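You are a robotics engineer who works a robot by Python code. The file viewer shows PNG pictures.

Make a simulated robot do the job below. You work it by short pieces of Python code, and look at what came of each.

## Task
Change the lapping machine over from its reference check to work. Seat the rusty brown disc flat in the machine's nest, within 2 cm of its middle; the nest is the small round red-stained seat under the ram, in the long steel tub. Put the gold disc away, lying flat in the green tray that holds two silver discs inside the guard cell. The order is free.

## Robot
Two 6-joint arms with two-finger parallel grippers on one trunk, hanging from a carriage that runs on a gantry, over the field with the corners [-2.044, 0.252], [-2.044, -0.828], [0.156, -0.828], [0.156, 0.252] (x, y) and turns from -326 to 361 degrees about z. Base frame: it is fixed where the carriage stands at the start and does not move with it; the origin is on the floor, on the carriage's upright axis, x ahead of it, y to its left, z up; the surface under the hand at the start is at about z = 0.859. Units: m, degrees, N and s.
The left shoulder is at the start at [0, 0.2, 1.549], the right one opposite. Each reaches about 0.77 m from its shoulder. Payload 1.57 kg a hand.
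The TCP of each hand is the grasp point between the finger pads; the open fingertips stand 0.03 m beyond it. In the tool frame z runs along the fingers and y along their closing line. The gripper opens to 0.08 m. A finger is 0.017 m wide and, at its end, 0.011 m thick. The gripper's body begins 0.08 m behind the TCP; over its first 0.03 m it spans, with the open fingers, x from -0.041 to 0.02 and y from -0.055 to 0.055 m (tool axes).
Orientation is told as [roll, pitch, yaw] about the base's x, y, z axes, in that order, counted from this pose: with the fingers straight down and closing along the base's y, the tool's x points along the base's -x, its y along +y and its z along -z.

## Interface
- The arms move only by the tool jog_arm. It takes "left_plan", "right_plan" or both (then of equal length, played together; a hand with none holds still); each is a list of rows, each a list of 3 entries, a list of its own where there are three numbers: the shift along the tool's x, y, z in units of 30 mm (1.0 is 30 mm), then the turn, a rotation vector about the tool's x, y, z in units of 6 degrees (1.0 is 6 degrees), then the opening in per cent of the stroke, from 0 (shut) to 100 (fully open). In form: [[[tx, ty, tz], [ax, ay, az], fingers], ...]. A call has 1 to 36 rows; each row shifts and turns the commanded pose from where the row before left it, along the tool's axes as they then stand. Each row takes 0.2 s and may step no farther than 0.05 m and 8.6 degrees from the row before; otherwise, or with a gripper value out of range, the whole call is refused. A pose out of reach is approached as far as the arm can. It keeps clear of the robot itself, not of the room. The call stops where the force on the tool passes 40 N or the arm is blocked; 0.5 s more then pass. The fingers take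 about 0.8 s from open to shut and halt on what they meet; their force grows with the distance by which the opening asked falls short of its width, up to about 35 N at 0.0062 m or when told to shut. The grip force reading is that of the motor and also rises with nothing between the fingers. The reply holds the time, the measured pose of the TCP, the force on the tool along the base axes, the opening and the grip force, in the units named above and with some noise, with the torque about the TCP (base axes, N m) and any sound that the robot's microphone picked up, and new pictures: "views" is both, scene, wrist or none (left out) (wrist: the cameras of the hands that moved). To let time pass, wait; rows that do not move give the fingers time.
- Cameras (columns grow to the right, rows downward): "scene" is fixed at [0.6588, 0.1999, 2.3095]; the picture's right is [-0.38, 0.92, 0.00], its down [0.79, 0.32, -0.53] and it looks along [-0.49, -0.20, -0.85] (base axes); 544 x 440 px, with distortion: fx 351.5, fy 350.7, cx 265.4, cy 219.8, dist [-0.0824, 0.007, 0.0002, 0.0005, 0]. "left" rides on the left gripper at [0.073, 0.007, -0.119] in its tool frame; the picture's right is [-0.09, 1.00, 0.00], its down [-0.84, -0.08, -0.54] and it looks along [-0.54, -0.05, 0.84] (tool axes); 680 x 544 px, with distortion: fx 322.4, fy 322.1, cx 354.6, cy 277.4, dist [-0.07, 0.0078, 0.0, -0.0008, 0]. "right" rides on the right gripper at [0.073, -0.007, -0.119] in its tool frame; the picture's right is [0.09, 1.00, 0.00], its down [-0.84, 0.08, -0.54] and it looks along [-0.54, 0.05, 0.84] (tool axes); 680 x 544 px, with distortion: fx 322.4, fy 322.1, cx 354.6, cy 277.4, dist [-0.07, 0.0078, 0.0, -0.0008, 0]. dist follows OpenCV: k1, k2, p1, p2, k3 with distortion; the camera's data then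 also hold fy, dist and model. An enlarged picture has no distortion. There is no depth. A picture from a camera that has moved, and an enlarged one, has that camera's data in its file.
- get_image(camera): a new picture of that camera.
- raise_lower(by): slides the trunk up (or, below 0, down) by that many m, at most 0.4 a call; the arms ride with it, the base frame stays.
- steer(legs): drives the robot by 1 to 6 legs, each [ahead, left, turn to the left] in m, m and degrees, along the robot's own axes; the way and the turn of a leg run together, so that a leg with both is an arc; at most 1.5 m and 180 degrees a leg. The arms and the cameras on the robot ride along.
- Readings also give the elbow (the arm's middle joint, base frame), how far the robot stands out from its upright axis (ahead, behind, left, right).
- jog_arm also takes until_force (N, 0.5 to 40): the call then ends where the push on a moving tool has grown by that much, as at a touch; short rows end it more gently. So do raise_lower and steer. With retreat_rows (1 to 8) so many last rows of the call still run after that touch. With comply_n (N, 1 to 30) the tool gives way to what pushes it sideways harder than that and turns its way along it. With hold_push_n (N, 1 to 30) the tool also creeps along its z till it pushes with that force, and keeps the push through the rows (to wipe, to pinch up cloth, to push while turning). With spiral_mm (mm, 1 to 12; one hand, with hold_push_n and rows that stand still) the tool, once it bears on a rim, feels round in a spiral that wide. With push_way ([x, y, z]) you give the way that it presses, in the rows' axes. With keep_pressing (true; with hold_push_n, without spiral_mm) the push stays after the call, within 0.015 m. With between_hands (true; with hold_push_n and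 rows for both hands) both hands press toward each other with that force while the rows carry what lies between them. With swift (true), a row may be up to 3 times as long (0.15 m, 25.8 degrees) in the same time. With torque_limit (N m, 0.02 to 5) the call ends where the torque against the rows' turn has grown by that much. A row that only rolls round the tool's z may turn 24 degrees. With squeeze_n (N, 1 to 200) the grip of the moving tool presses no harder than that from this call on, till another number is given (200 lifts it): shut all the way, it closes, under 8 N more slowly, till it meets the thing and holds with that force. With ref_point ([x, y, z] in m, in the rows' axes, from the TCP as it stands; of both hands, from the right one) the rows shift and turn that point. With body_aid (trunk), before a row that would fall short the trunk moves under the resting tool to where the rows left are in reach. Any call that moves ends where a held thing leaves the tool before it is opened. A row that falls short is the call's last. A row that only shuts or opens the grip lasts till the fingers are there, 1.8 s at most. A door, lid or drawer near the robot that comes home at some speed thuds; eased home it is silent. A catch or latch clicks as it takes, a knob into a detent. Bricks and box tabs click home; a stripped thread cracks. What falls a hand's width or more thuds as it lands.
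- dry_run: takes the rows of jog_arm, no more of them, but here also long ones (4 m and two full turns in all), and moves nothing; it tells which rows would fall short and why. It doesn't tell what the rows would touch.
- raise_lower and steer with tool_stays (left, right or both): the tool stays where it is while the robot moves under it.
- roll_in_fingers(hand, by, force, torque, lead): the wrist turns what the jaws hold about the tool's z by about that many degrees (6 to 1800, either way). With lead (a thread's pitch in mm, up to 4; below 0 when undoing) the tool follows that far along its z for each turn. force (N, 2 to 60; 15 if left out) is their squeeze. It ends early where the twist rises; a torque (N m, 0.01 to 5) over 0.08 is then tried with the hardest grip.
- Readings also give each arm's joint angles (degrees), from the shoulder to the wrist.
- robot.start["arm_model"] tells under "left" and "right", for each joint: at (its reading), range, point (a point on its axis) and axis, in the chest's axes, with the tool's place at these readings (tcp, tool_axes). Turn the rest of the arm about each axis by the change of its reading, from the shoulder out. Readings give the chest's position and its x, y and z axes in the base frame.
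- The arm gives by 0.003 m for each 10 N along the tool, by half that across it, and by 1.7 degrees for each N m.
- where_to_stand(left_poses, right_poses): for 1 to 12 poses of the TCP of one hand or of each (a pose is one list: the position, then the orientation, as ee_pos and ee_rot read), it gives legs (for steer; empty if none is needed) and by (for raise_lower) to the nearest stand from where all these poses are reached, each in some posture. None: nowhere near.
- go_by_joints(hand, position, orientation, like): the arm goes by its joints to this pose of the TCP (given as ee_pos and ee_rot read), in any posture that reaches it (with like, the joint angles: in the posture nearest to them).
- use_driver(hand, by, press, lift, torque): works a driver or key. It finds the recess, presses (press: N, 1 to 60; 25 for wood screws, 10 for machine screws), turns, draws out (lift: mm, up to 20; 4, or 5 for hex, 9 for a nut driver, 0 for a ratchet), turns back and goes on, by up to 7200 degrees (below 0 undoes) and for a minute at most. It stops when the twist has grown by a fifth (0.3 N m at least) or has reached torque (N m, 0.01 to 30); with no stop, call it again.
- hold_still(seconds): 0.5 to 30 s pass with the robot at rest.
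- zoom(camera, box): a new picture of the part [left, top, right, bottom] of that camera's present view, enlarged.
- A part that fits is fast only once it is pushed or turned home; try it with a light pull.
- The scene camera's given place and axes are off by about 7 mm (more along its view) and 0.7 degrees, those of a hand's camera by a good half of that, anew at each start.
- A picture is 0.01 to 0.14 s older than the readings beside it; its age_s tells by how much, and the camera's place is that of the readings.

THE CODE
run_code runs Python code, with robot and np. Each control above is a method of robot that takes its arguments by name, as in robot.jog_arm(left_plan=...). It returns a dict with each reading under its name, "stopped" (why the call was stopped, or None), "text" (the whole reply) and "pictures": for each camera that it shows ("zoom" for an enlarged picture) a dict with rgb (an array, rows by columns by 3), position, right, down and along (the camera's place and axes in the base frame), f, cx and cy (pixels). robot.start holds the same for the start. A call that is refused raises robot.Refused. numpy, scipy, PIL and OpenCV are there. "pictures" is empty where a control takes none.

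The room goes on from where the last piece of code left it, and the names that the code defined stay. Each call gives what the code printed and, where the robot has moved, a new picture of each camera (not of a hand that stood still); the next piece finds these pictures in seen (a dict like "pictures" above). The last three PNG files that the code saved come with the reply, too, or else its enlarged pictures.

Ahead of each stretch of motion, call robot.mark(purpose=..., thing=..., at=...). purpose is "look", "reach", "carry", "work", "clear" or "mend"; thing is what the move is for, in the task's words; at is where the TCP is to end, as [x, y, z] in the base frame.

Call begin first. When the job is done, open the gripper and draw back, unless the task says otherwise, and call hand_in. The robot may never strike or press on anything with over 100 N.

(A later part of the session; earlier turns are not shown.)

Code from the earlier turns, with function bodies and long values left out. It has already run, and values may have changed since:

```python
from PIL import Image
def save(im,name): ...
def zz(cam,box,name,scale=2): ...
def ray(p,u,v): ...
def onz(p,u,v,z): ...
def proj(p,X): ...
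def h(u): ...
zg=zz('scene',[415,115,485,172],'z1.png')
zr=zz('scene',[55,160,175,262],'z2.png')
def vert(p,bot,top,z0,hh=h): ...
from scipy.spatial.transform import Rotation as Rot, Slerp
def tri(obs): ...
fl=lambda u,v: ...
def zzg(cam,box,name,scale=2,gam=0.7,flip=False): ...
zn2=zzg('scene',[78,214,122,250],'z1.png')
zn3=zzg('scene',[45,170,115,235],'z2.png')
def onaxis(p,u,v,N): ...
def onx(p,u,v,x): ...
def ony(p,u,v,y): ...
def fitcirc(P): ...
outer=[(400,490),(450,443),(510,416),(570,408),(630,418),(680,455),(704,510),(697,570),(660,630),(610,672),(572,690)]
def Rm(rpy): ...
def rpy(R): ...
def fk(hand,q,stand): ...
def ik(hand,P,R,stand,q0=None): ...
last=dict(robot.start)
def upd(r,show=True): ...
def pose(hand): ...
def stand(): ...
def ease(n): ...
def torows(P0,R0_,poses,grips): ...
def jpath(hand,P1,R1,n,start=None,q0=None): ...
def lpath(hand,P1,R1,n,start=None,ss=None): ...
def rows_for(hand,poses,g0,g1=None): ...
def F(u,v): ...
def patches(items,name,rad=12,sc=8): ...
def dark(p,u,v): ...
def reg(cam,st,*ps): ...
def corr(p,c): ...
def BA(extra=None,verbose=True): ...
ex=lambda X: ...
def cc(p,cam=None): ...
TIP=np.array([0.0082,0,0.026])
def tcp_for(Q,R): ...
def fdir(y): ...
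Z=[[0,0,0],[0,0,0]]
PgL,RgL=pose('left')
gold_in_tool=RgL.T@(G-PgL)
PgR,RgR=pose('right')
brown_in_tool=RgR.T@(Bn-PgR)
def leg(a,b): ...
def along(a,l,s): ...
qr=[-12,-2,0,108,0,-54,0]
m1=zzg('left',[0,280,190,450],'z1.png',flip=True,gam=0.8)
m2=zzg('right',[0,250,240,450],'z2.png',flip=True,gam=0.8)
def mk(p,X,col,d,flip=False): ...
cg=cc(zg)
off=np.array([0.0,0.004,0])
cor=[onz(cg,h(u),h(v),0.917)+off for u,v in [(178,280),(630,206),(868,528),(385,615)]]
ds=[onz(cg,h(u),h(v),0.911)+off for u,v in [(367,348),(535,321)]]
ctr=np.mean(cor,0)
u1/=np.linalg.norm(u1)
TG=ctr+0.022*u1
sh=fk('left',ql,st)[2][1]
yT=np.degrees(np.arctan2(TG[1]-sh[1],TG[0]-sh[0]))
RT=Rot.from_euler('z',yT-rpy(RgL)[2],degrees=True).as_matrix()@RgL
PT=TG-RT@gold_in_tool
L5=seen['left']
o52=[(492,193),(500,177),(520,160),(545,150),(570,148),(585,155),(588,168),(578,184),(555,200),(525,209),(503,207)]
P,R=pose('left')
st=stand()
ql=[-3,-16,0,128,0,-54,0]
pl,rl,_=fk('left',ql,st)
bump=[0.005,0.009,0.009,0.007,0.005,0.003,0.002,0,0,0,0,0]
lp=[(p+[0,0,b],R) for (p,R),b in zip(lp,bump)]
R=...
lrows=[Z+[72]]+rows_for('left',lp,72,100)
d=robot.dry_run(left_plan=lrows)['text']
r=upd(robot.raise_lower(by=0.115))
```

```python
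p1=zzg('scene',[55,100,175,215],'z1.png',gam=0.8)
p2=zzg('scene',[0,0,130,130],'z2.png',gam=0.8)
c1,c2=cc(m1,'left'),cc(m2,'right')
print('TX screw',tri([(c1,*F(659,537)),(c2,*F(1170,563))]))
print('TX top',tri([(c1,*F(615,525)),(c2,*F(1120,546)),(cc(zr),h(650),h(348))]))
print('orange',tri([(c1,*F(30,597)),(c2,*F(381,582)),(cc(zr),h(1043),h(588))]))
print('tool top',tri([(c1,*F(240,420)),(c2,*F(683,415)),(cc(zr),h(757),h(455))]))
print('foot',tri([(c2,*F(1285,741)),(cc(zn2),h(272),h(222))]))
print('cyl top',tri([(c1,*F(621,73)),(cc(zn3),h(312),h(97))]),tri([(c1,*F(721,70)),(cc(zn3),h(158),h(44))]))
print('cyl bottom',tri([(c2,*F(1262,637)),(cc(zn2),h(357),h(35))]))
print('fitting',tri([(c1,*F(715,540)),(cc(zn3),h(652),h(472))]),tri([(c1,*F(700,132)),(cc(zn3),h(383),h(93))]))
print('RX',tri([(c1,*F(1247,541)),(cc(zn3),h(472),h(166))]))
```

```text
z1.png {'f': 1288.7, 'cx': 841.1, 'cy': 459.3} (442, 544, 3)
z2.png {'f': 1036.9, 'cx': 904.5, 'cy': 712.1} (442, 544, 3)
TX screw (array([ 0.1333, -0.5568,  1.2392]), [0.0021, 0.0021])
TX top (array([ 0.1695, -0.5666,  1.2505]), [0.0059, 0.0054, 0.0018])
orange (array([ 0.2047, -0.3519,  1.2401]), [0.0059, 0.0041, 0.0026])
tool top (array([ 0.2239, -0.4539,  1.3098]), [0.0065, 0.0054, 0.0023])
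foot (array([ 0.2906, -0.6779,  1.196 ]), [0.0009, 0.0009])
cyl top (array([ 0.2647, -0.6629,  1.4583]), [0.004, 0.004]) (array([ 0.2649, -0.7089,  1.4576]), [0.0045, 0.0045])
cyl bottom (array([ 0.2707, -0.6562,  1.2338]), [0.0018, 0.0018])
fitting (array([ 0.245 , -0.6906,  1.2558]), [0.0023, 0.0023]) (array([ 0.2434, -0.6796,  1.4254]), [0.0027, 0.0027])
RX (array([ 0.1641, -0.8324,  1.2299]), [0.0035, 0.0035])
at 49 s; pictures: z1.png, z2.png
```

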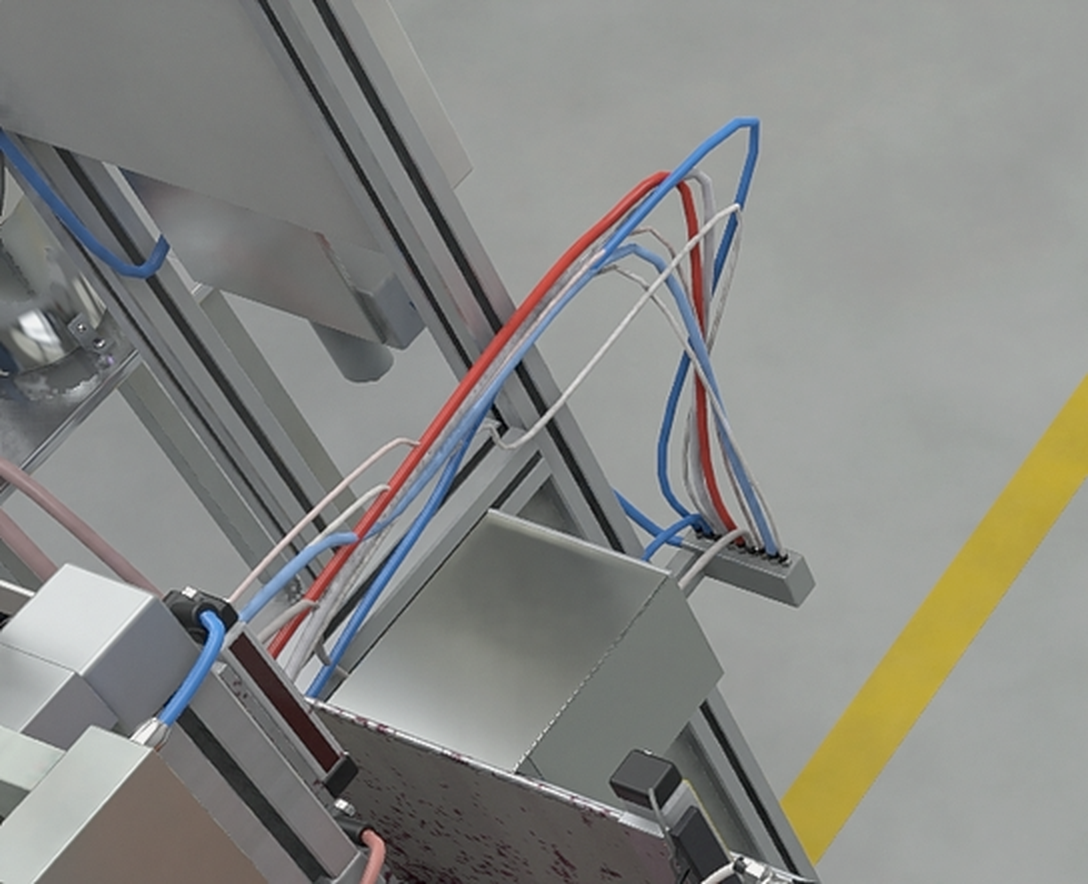

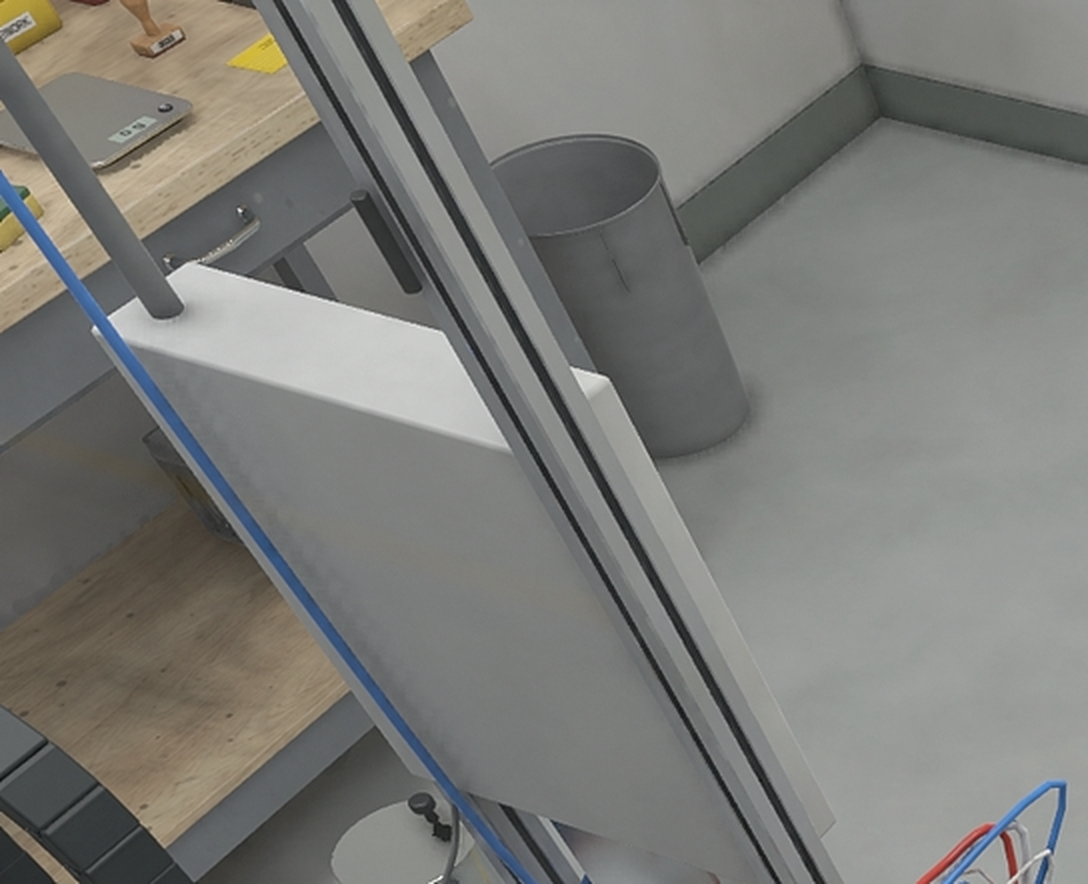

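```python
st=stand(); a=np.array([st[0],st[1],st[3]]); l=leg(a,np.array([-0.60,-0.42,-5]))
for s in np.linspace(0,1,9):
    b=along(a,l,s); S_=[b[0],b[1],st[2],b[2]]
    tp=[(lambda p,R,_:p+R@np.array([0,0,0.045]))(*fk(hd,q,S_)) for hd,q in (('left',ql),('right',qr))]
    print(b,*tp); assert all(t[0]<0.05 for t in tp) and b[0]>-0.83
robot.mark(purpose='carry',thing='rusty brown disc',at=[0.28,-0.685,1.105])
r=upd(robot.steer(legs=[l]))
R6=robot.get_image(camera='right')['pictures']['right']; L6=robot.get_image(camera='left')['pictures']['left']
print(proj(R6,[0.289,-0.68,1.15]),proj(L6,[0.289,-0.68,1.15]))
Image.fromarray(R6['rgb'][::-1,::-1]).resize((1360,1088),Image.LANCZOS).save('z1.png')
Image.fromarray(L6['rgb'][::-1,::-1]).resize((1360,1088),Image.LANCZOS).save('z2.png')
```

```text
[-0.8043  0.1847 90.6475] [-0.9871  0.5902  1.2484] [-0.7078  0.6464  1.1973]
[-0.7262  0.1405 78.6915] [-0.8211  0.5751  1.2484] [-0.5362  0.5722  1.1973]
[-0.659   0.0812 66.7356] [-0.6618  0.526   1.2484] [-0.3837  0.4641  1.1973]
[-0.6055  0.0092 54.7797] [-0.5161  0.4449  1.2484] [-0.2568  0.3268  1.1973]
[-0.5681 -0.0724 42.8237] [-0.3903  0.3354  1.2484] [-0.1612  0.1661  1.1973]
[-0.5484 -0.1599 30.8678] [-0.29    0.2022  1.2484] [-0.1009 -0.0108  1.1973]
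[-0.5472 -0.2496 18.9119] [-0.2195  0.0512  1.2484] [-0.0786 -0.1965  1.1973]
[-0.5647 -0.3375  6.9559] [-0.1817 -0.1113  1.2484] [-0.0952 -0.3827  1.1973]
[-0.6  -0.42 -5.  ] [-0.1785 -0.278   1.2484] [-0.1501 -0.5614  1.1973]
time_s: 53.3
left_ee_pos: [-0.2066, -0.2558, 1.2725]
left_ee_rot: [0.0, -58.0, -6.0]
left_force: [-0.3, 0.6, -1.0]
left_ft_torque: [0.0, 0.02, 0.0]
left_grip_width: 0.0782
left_finger_force: 0.1
left_joint angles: [-3.2, -16.0, 0.0, 128.2, -0.3, -54.3, 0.4]
left_elbow: [-0.6243, -0.2097, 1.333]
right_ee_pos: [-0.1677, -0.5501, 1.2251]
right_ee_rot: [-0.2, -52.0, 9.2]
right_force: [0.7, 0.6, -0.9]
right_ft_torque: [-0.01, 0.05, 0.0]
right_grip_width: 0.0395
right_finger_force: 17.6
right_joint angles: [-11.4, -2.2, 0.0, 108.3, 0.5, -54.1, -0.7]
right_elbow: [-0.5725, -0.6099, 1.331]
trunk travel left (down, up): [-0.633, 0.003]
robot x, y, heading: [-0.5889, -0.4157, -3.3]
stands out: [0.459, 0.112, 0.266, 0.274]
chest position: [-0.5858, -0.4162, 1.6338]
chest axes: [[0.9986, -0.0533, 0.0], [0.0533, 0.9986, 0.0001], [0.0, -0.0001, 1.0]]
cut short: leg 1
[231.6985 245.7099] [193.5056 229.7844]
at 53 s; pictures: scene, right, left, z1.png, z2.png
```

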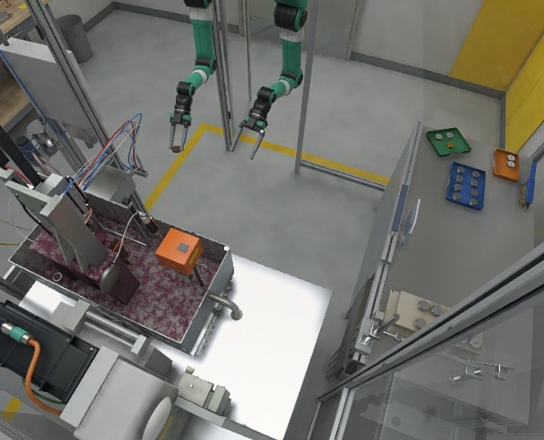

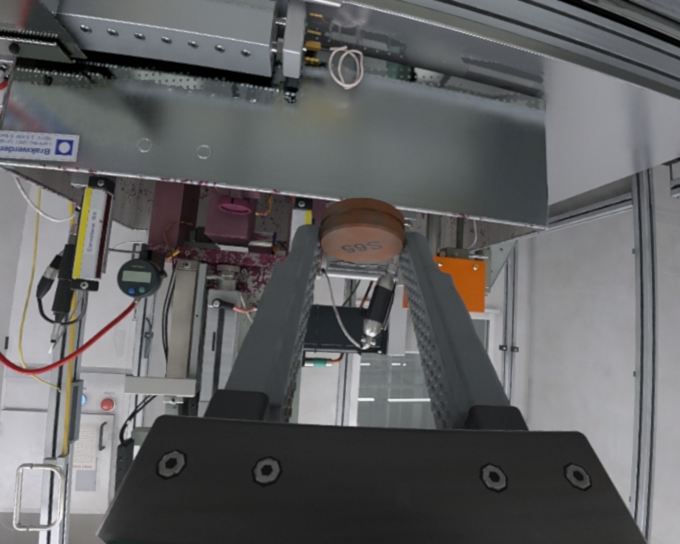

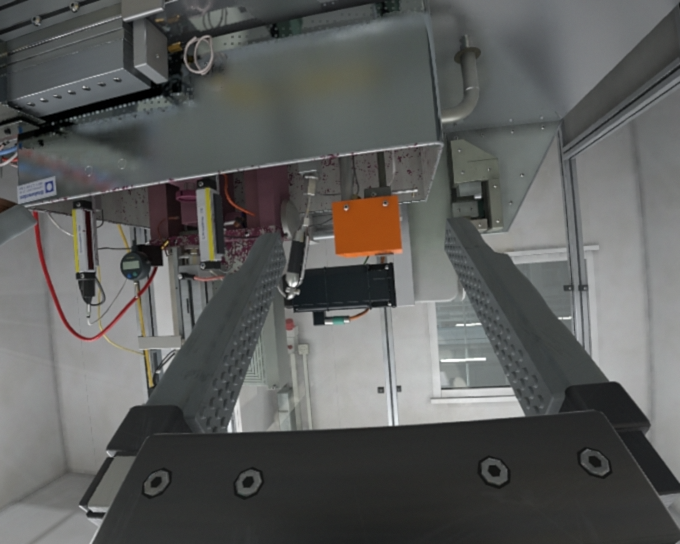

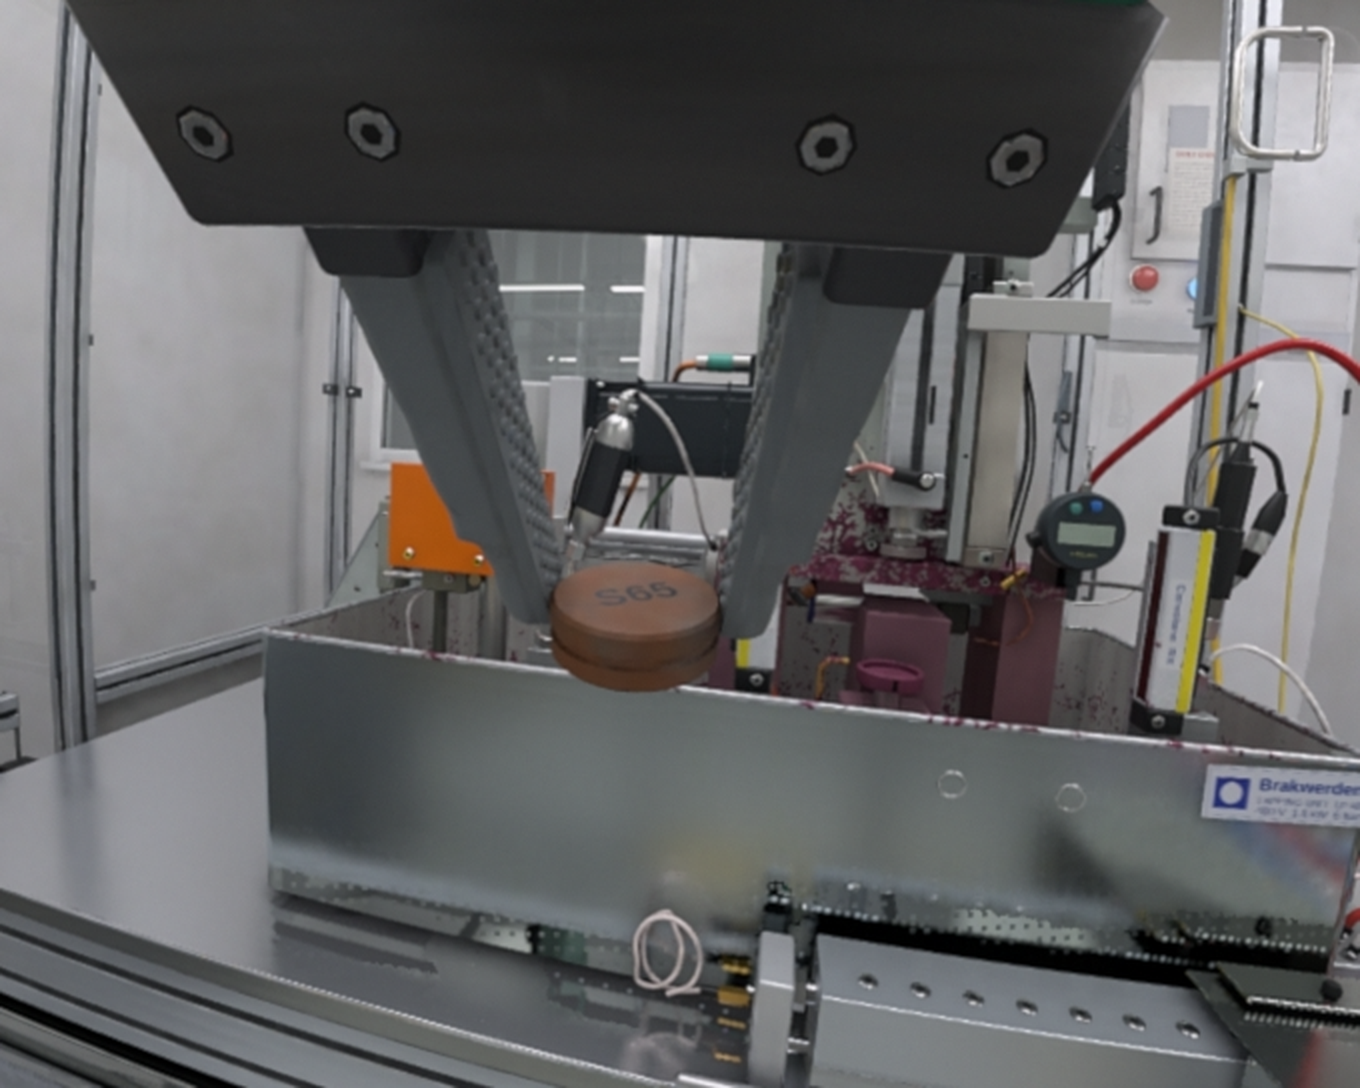

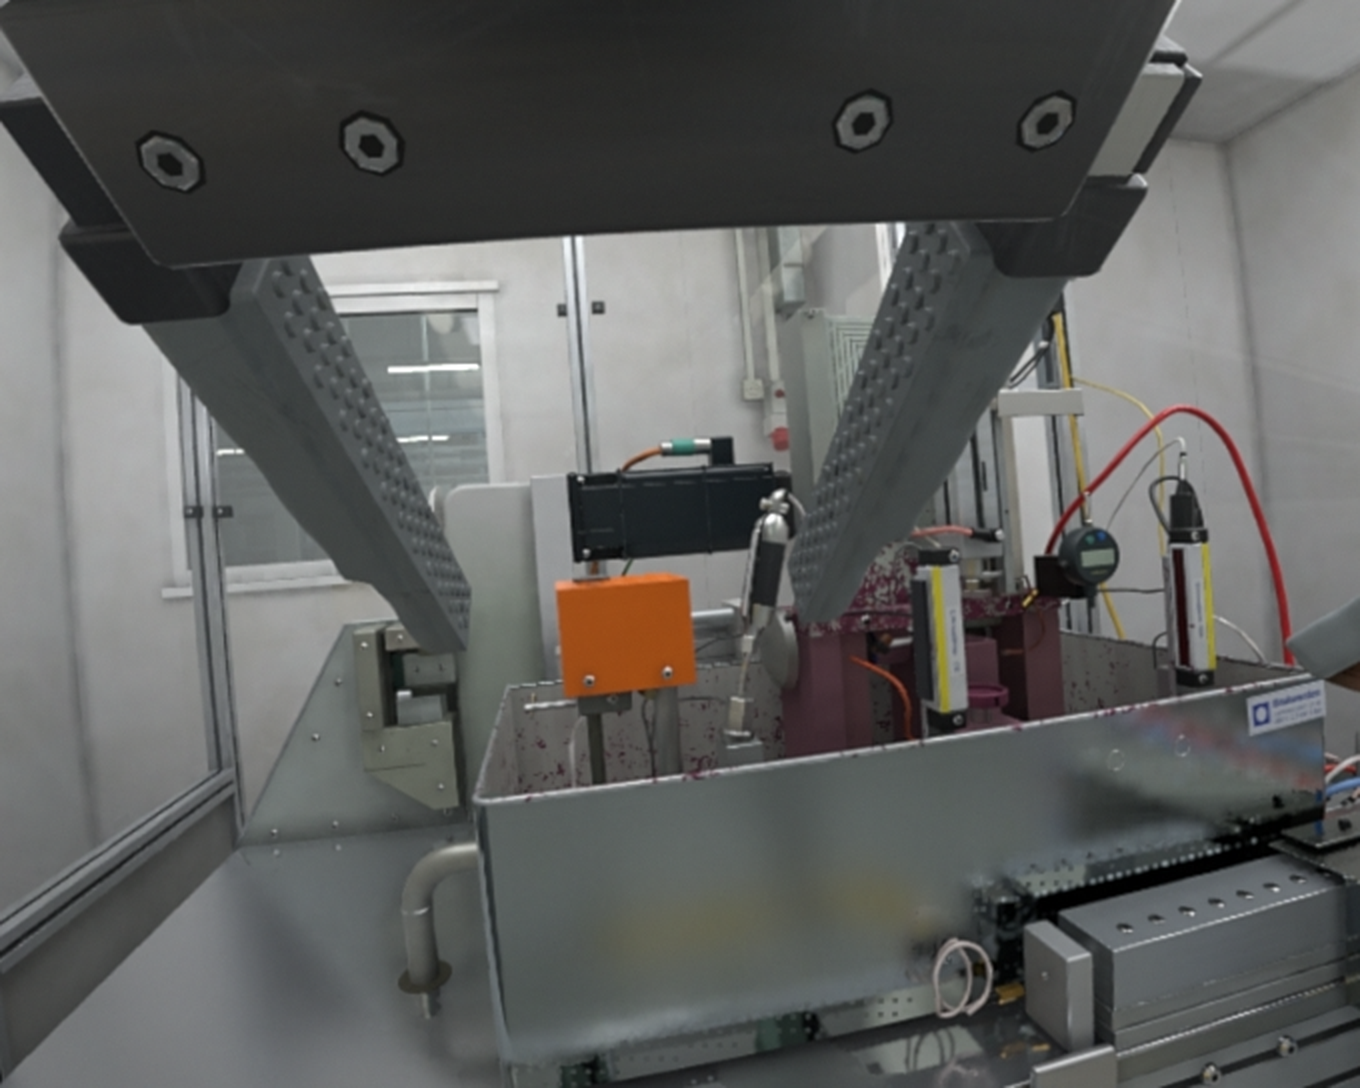

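```python
n1=zzg('right',[130,175,320,327],'z1.png',flip=True,gam=0.7)
n2=zzg('left',[110,170,260,290],'z2.png',flip=True,gam=0.7)
n3=zzg('right',[195,175,285,247],'z3.png',flip=True,gam=0.7)
```

```text
z1.png {'f': 1101.0, 'cx': 798.3, 'cy': 367.2} (545, 680, 3)
z2.png {'f': 1358.6, 'cx': 1080.6, 'cy': 482.4} (545, 680, 3)
z3.png {'f': 2345.7, 'cx': 1188.0, 'cy': 765.6} (545, 680, 3)
at 53 s; pictures: z1.png, z2.png, z3.png
```

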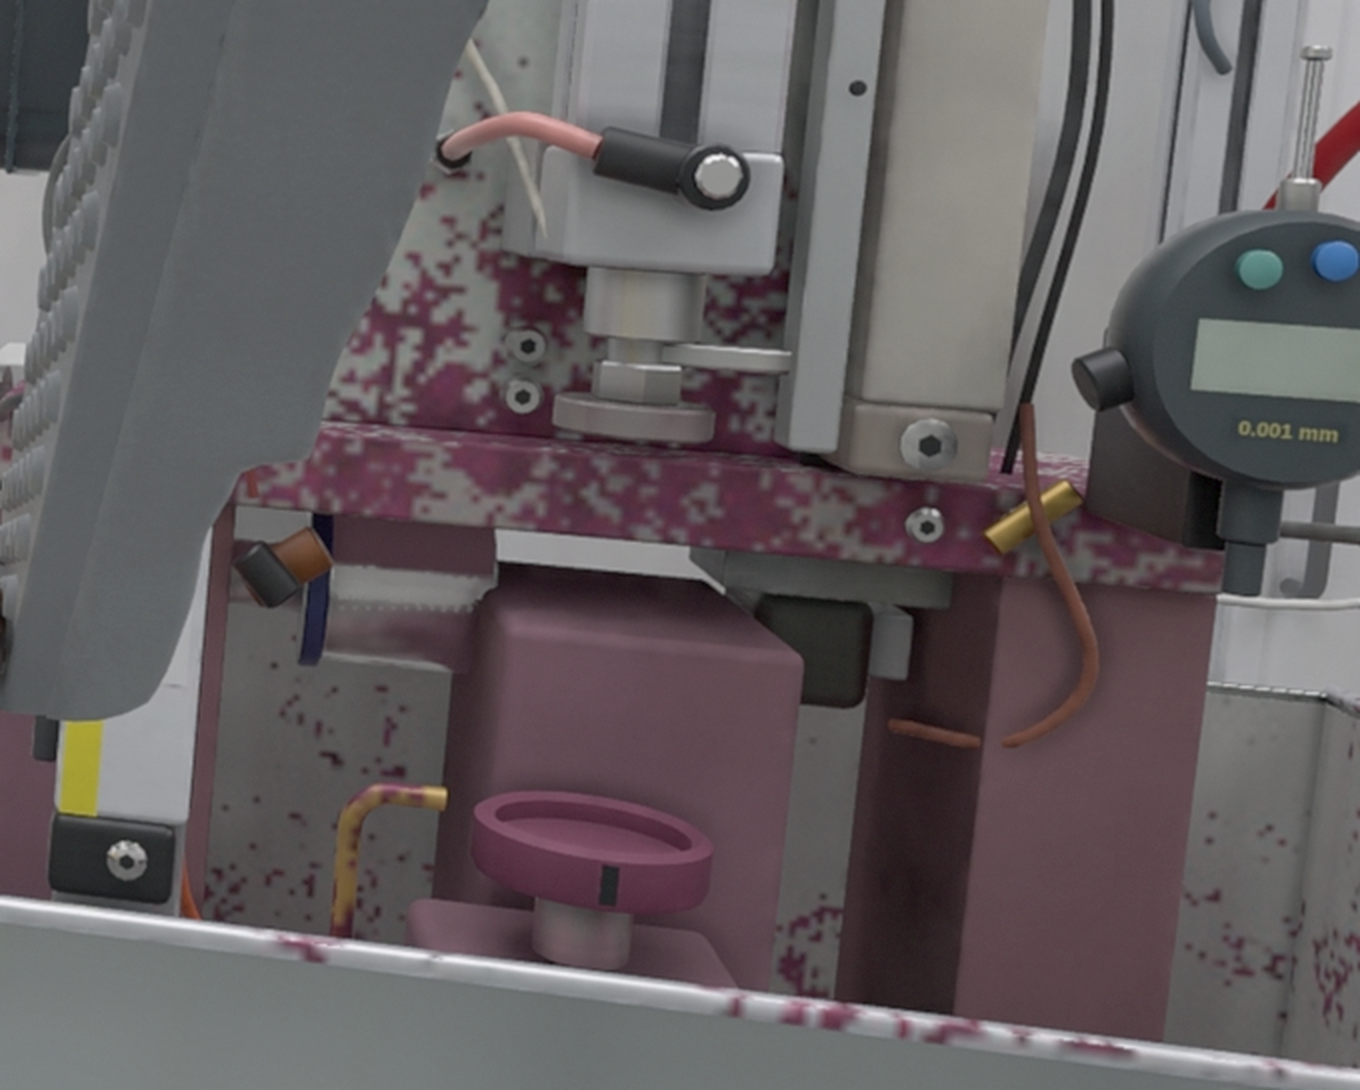

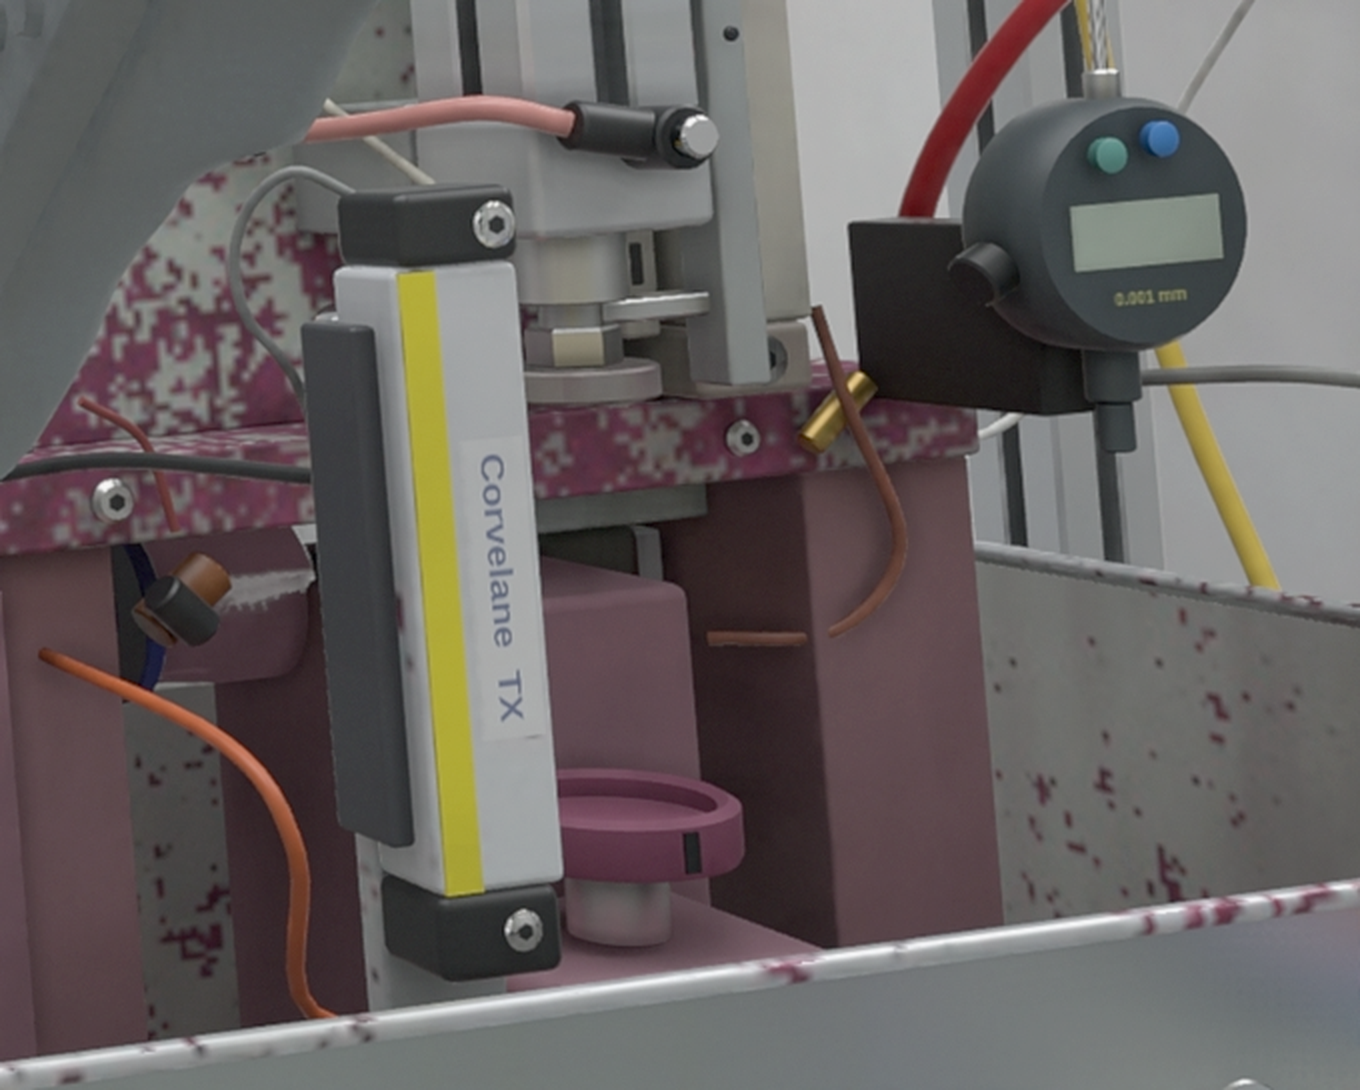

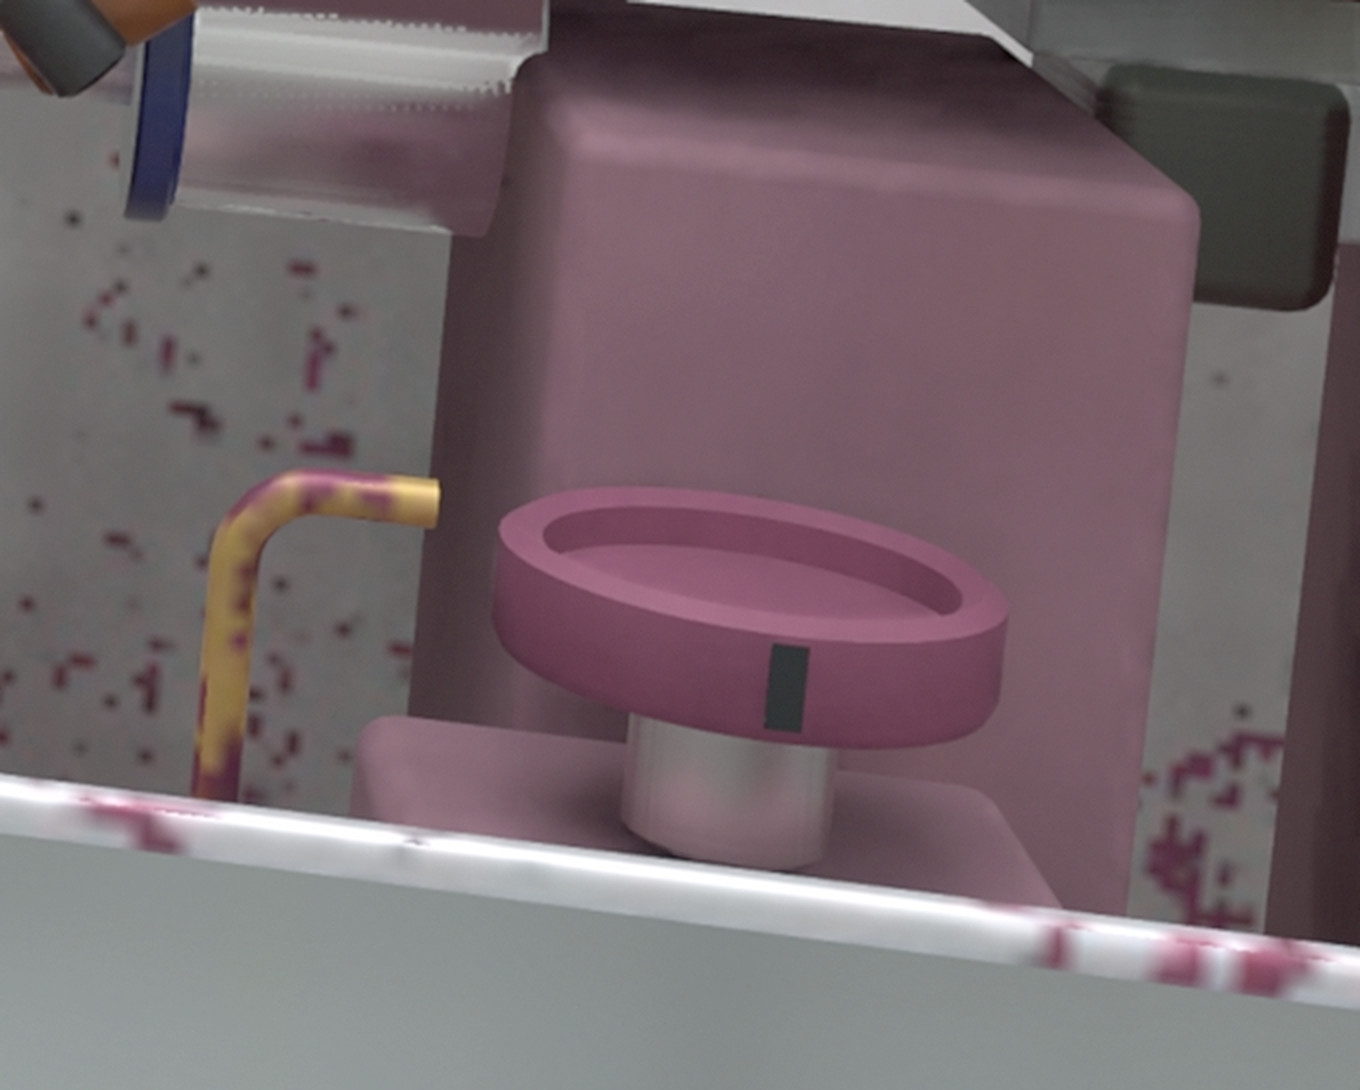

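```python
a1,a2,a3=cc(n1,'right'),cc(n2,'left'),cc(n3,'right'); sn=cc(zn2)
c,_,_=fitcirc([onz(sn,h(u),h(v),1.07) for u,v in outer]); un=proj(sn,np.r_[c,1.07])
T_={}
T_['nest']=[(a3,*F(753,562)),(sn,*un)]
T_['nest3']=[(a3,*F(753,562)),(sn,*un),(a2,*F(616,799))]
T_['mark']=[(a3,*F(787,687)),(a2,*F(692,853))]
T_['nozzle']=[(a3,*F(438,504)),(sn,h(697),h(614))]
T_['foot']=[(a1,*F(634,405)),(a2,*F(575,367)),(sn,h(272),h(222))]
T_['fitting']=[(a1,*F(718,176)),(a2,*F(699,135)),(cc(zn3),h(652),h(472))]
T_['cylbot']=[(a1,*F(560,260)),(a2,*F(537,236)),(sn,h(357),h(35))]
T_['cylbotR']=[(a1,*F(771,274)),(a2,*F(710,222))]
T_['bar']=[(a1,*F(813,450)),(a2,*F(751,382))]
T_['bardot']=[(a1,*F(858,88)),(a2,*F(731,33))]
T_['dial']=[(a1,*F(1260,269)),(a2,*F(1109,155))]
T_['knob']=[(a1,*F(1085,380)),(a2,*F(970,278))]
T_['TXscrew']=[(a1,*F(126,860)),(a2,*F(524,931))]
T_['platescrew']=[(a1,*F(926,526)),(a2,*F(745,438))]
T_['rimspot']=[(a1,*F(308,945)),(a2,*F(790,969))]
T_['brass']=[(a1,*F(995,541)),(a2,*F(810,441))]
for k,v in T_.items(): print(k,tri(v))
cR,cL=cc(R6,'right'),cc(L6,'left')
for k,a,b in [('armL',(970,331),(998,416)),('armR',(1109,336),(1084,414)),('hose',(1295,344),(1182,408)),('orangeL',(391,463),(561,588)),('tubcorner',(266,632),(476,800))]:
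    print(k,tri([(cR,*fl(*a)),(cL,*fl(*b))]))
ring=[(499,530),(520,507),(580,490),(660,487),(760,496),(860,519),(950,556),(1000,592),(1006,615),(970,635),(880,642),(780,634),(670,613),(570,582),(515,552)]
for z in (1.065,1.07,1.075,1.08): print(z,fitcirc([onz(a3,*F(u,v),z) for u,v in ring]),fitcirc([onz(sn,h(u),h(v),z) for u,v in outer]))
```

```text
nest (array([ 0.2918, -0.6838,  1.0851]), [0.0002, 0.0002])
nest3 (array([ 0.2903, -0.6852,  1.0863]), [0.0021, 0.0023, 0.0041])
mark (array([ 0.2531, -0.6817,  1.0828]), [0.0013, 0.0013])
nozzle (array([ 0.291 , -0.6475,  1.0882]), [0.001, 0.001])
foot (array([ 0.288 , -0.6827,  1.1955]), [0.001, 0.0038, 0.0029])
fitting (array([ 0.2452, -0.6898,  1.2539]), [0.0025, 0.0027, 0.0009])
cylbot (array([ 0.2674, -0.6605,  1.2315]), [0.0026, 0.0032, 0.0012])
cylbotR (array([ 0.2601, -0.705 ,  1.2321]), [0.0017, 0.0017])
bar (array([ 0.2705, -0.721 ,  1.1907]), [0.0019, 0.0019])
bardot (array([ 0.2692, -0.7218,  1.2775]), [0.002, 0.002])
dial (array([ 0.2433, -0.8008,  1.2413]), [0.0018, 0.0018])
knob (array([ 0.2591, -0.7743,  1.213 ]), [0.0017, 0.0017])
TXscrew (array([ 0.1535, -0.5693,  1.1037]), [0.0012, 0.0012])
platescrew (array([ 0.331 , -0.7658,  1.1676]), [0.0019, 0.0019])
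rimspot (array([ 0.1263, -0.6052,  1.0999]), [0.001, 0.001])
brass (array([ 0.3255, -0.781 ,  1.166 ]), [0.0018, 0.0018])
armL (array([ 0.261 , -0.715 ,  1.3774]), [0.0027, 0.0027])
armR (array([ 0.2522, -0.8163,  1.3758]), [0.0021, 0.0021])
hose (array([ 0.251 , -0.951 ,  1.3784]), [0.0032, 0.0032])
orangeL (array([ 0.1944, -0.2469,  1.2388]), [0.0023, 0.0023])
tubcorner (array([ 0.135 , -0.1741,  1.0947]), [0.0027, 0.0027])
1.065 (array([ 0.3686, -0.6969]), np.float64(0.033984379583169105), np.float64(0.0013691784749651243)) (array([ 0.2857, -0.6985]), np.float64(0.029659554785649873), np.float64(0.00027240458382194935))
1.07 (array([ 0.3496, -0.6935]), np.float64(0.03301615808251134), np.float64(0.0013301703172780052)) (array([ 0.2872, -0.6949]), np.float64(0.029539816084334234), np.float64(0.0002713048582416495))
1.075 (array([ 0.3306, -0.6902]), np.float64(0.032047936581867185), np.float64(0.0012911621595908852)) (array([ 0.2887, -0.6913]), np.float64(0.02942007738303325), np.float64(0.00027020513266137687))
1.08 (array([ 0.3116, -0.6868]), np.float64(0.0310797150812254), np.float64(0.0012521540019037368)) (array([ 0.2902, -0.6877]), np.float64(0.02930033868170542), np.float64(0.0002691054070810701))
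at 53 s; pictures: none, as the robot has not moved
```

```python
N=np.array([0.290,-0.684,1.085])
def Rb(th,yaw): # grasp orientation, pitched to th and turned to yaw
    e=rpy(RgR); return Rm([e[0],-th,yaw])
stF=[-0.24,-0.484,1.634,0]
for th,dx,dz in ((38.5,0,-0.003),(40,0,0.006),(42,-0.04,0.012),(44,-0.075,0.042)):
    R=Rb(th,0); print(th,ik('right',N+[dx,0,dz]-R@brown_in_tool,R,stF))
R=Rb(44,0); qpre,e=ik('right',N+[-0.075,0,0.042]-R@brown_in_tool,R,stF); assert e<0.5
st=stand(); pr,rr,_=fk('right',qpre,st)
rrows=rows_for('right',jpath('right',pr,rr,7),30); d=robot.dry_run(right_plan=rrows)['text'];print(d); assert 'every row' in d
a=np.array([st[0],st[1],st[3]]); l=leg(a,np.array([stF[0],stF[1],0]))
for s in np.linspace(0.5,1,5):
    b=along(a,l,s); p,R,_=fk('right',qpre,[b[0],b[1],st[2],b[2]]); print(p+R@brown_in_tool,fk('left',ql,[b[0],b[1],st[2],b[2]])[0])
robot.mark(purpose='carry',thing='rusty brown disc',at=(N-Rb(38.5,0)@brown_in_tool).tolist())
r=upd(robot.jog_arm(right_plan=rrows),False); P,R=pose('right'); print(r['stopped'],P+R@brown_in_tool); assert not r['stopped'] and (P+R@brown_in_tool)[2]>1.12
r=upd(robot.steer(legs=[l]))
P,R=pose('right'); print(P+R@brown_in_tool)
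n4=zzg('right',[250,110,480,294],'z1.png',flip=True,gam=0.7)
n5=zzg('scene',[70,185,170,266],'z2.png',gam=0.7)
n6=zzg('right',[250,250,480,434],'z3.png',flip=True,gam=0.7)
```

```text
38.5 (array([ -0.1,  25.3,   0. ,  50.8,  -0.4, -37.6,   0.4]), 0.0)
40 (array([ -0.1,  23.3,   0. ,  55.5,  -0.4, -38.8,   0.4]), 0.0)
42 (array([ -0.1,  12.1,   0. ,  72.8,  -0.4, -42.9,   0.4]), 0.0)
44 (array([ -0.1,   3. ,   0. ,  90.7,  -0.4, -49.7,   0.4]), 0.0)
right [-11.5  -2.3   0.  108.6   0.4 -54.3  -0.7] 0.0 [ -0.1   3.    0.   90.7  -0.4 -49.7   0.4] 0.0
every row is in reach
[ 0.0362 -0.6648  1.1267] [-0.0392 -0.2821  1.2713]
[ 0.0808 -0.6702  1.1267] [ 0.0029 -0.2879  1.2713]
[ 0.1255 -0.6752  1.1267] [ 0.045  -0.2935  1.2713]
[ 0.1703 -0.6799  1.1267] [ 0.0872 -0.2988  1.2713]
[ 0.215  -0.6844  1.1267] [ 0.1294 -0.3038  1.2713]
None [-0.1412 -0.6405  1.1251]
time_s: 57.6
left_ee_pos: [0.124, -0.3015, 1.2721]
left_ee_rot: [0.0, -57.9, -2.7]
left_force: [-0.8, -0.5, 0.0]
left_ft_torque: [-0.01, 0.01, -0.02]
left_grip_width: 0.0782
left_finger_force: 0.1
left_joint angles: [-3.2, -16.0, 0.0, 128.2, -0.3, -54.3, 0.3]
left_elbow: [-0.2947, -0.2808, 1.3346]
right_ee_pos: [0.2008, -0.6804, 1.1522]
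right_ee_rot: [-0.1, -44.1, -0.2]
right_force: [-0.8, 0.3, -1.7]
right_ft_torque: [-0.02, 0.01, 0.02]
right_grip_width: 0.0395
right_finger_force: 17.5
right_joint angles: [-0.1, 3.1, 0.0, 90.3, -0.5, -49.3, 0.7]
right_elbow: [-0.1935, -0.682, 1.3301]
trunk travel left (down, up): [-0.633, 0.003]
robot x, y, heading: [-0.2429, -0.484, 0.1]
stands out: [0.47, 0.112, 0.266, 0.263]
chest position: [-0.2447, -0.4818, 1.6341]
chest axes: [[1.0, 0.0031, -0.0002], [-0.0031, 1.0, 0.0], [0.0002, 0.0, 1.0]]
[ 0.2136 -0.6808  1.1259]
z1.png {'f': 925.9, 'cx': 308.1, 'cy': 496.5} (545, 680, 3)
z2.png {'f': 1819.4, 'cx': 1041.2, 'cy': 190.5} (442, 544, 3)
z3.png {'f': 928.5, 'cx': 308.1, 'cy': 80.2} (545, 680, 3)
at 58 s; pictures: scene, right, left, z1.png, z2.png, z3.png
```

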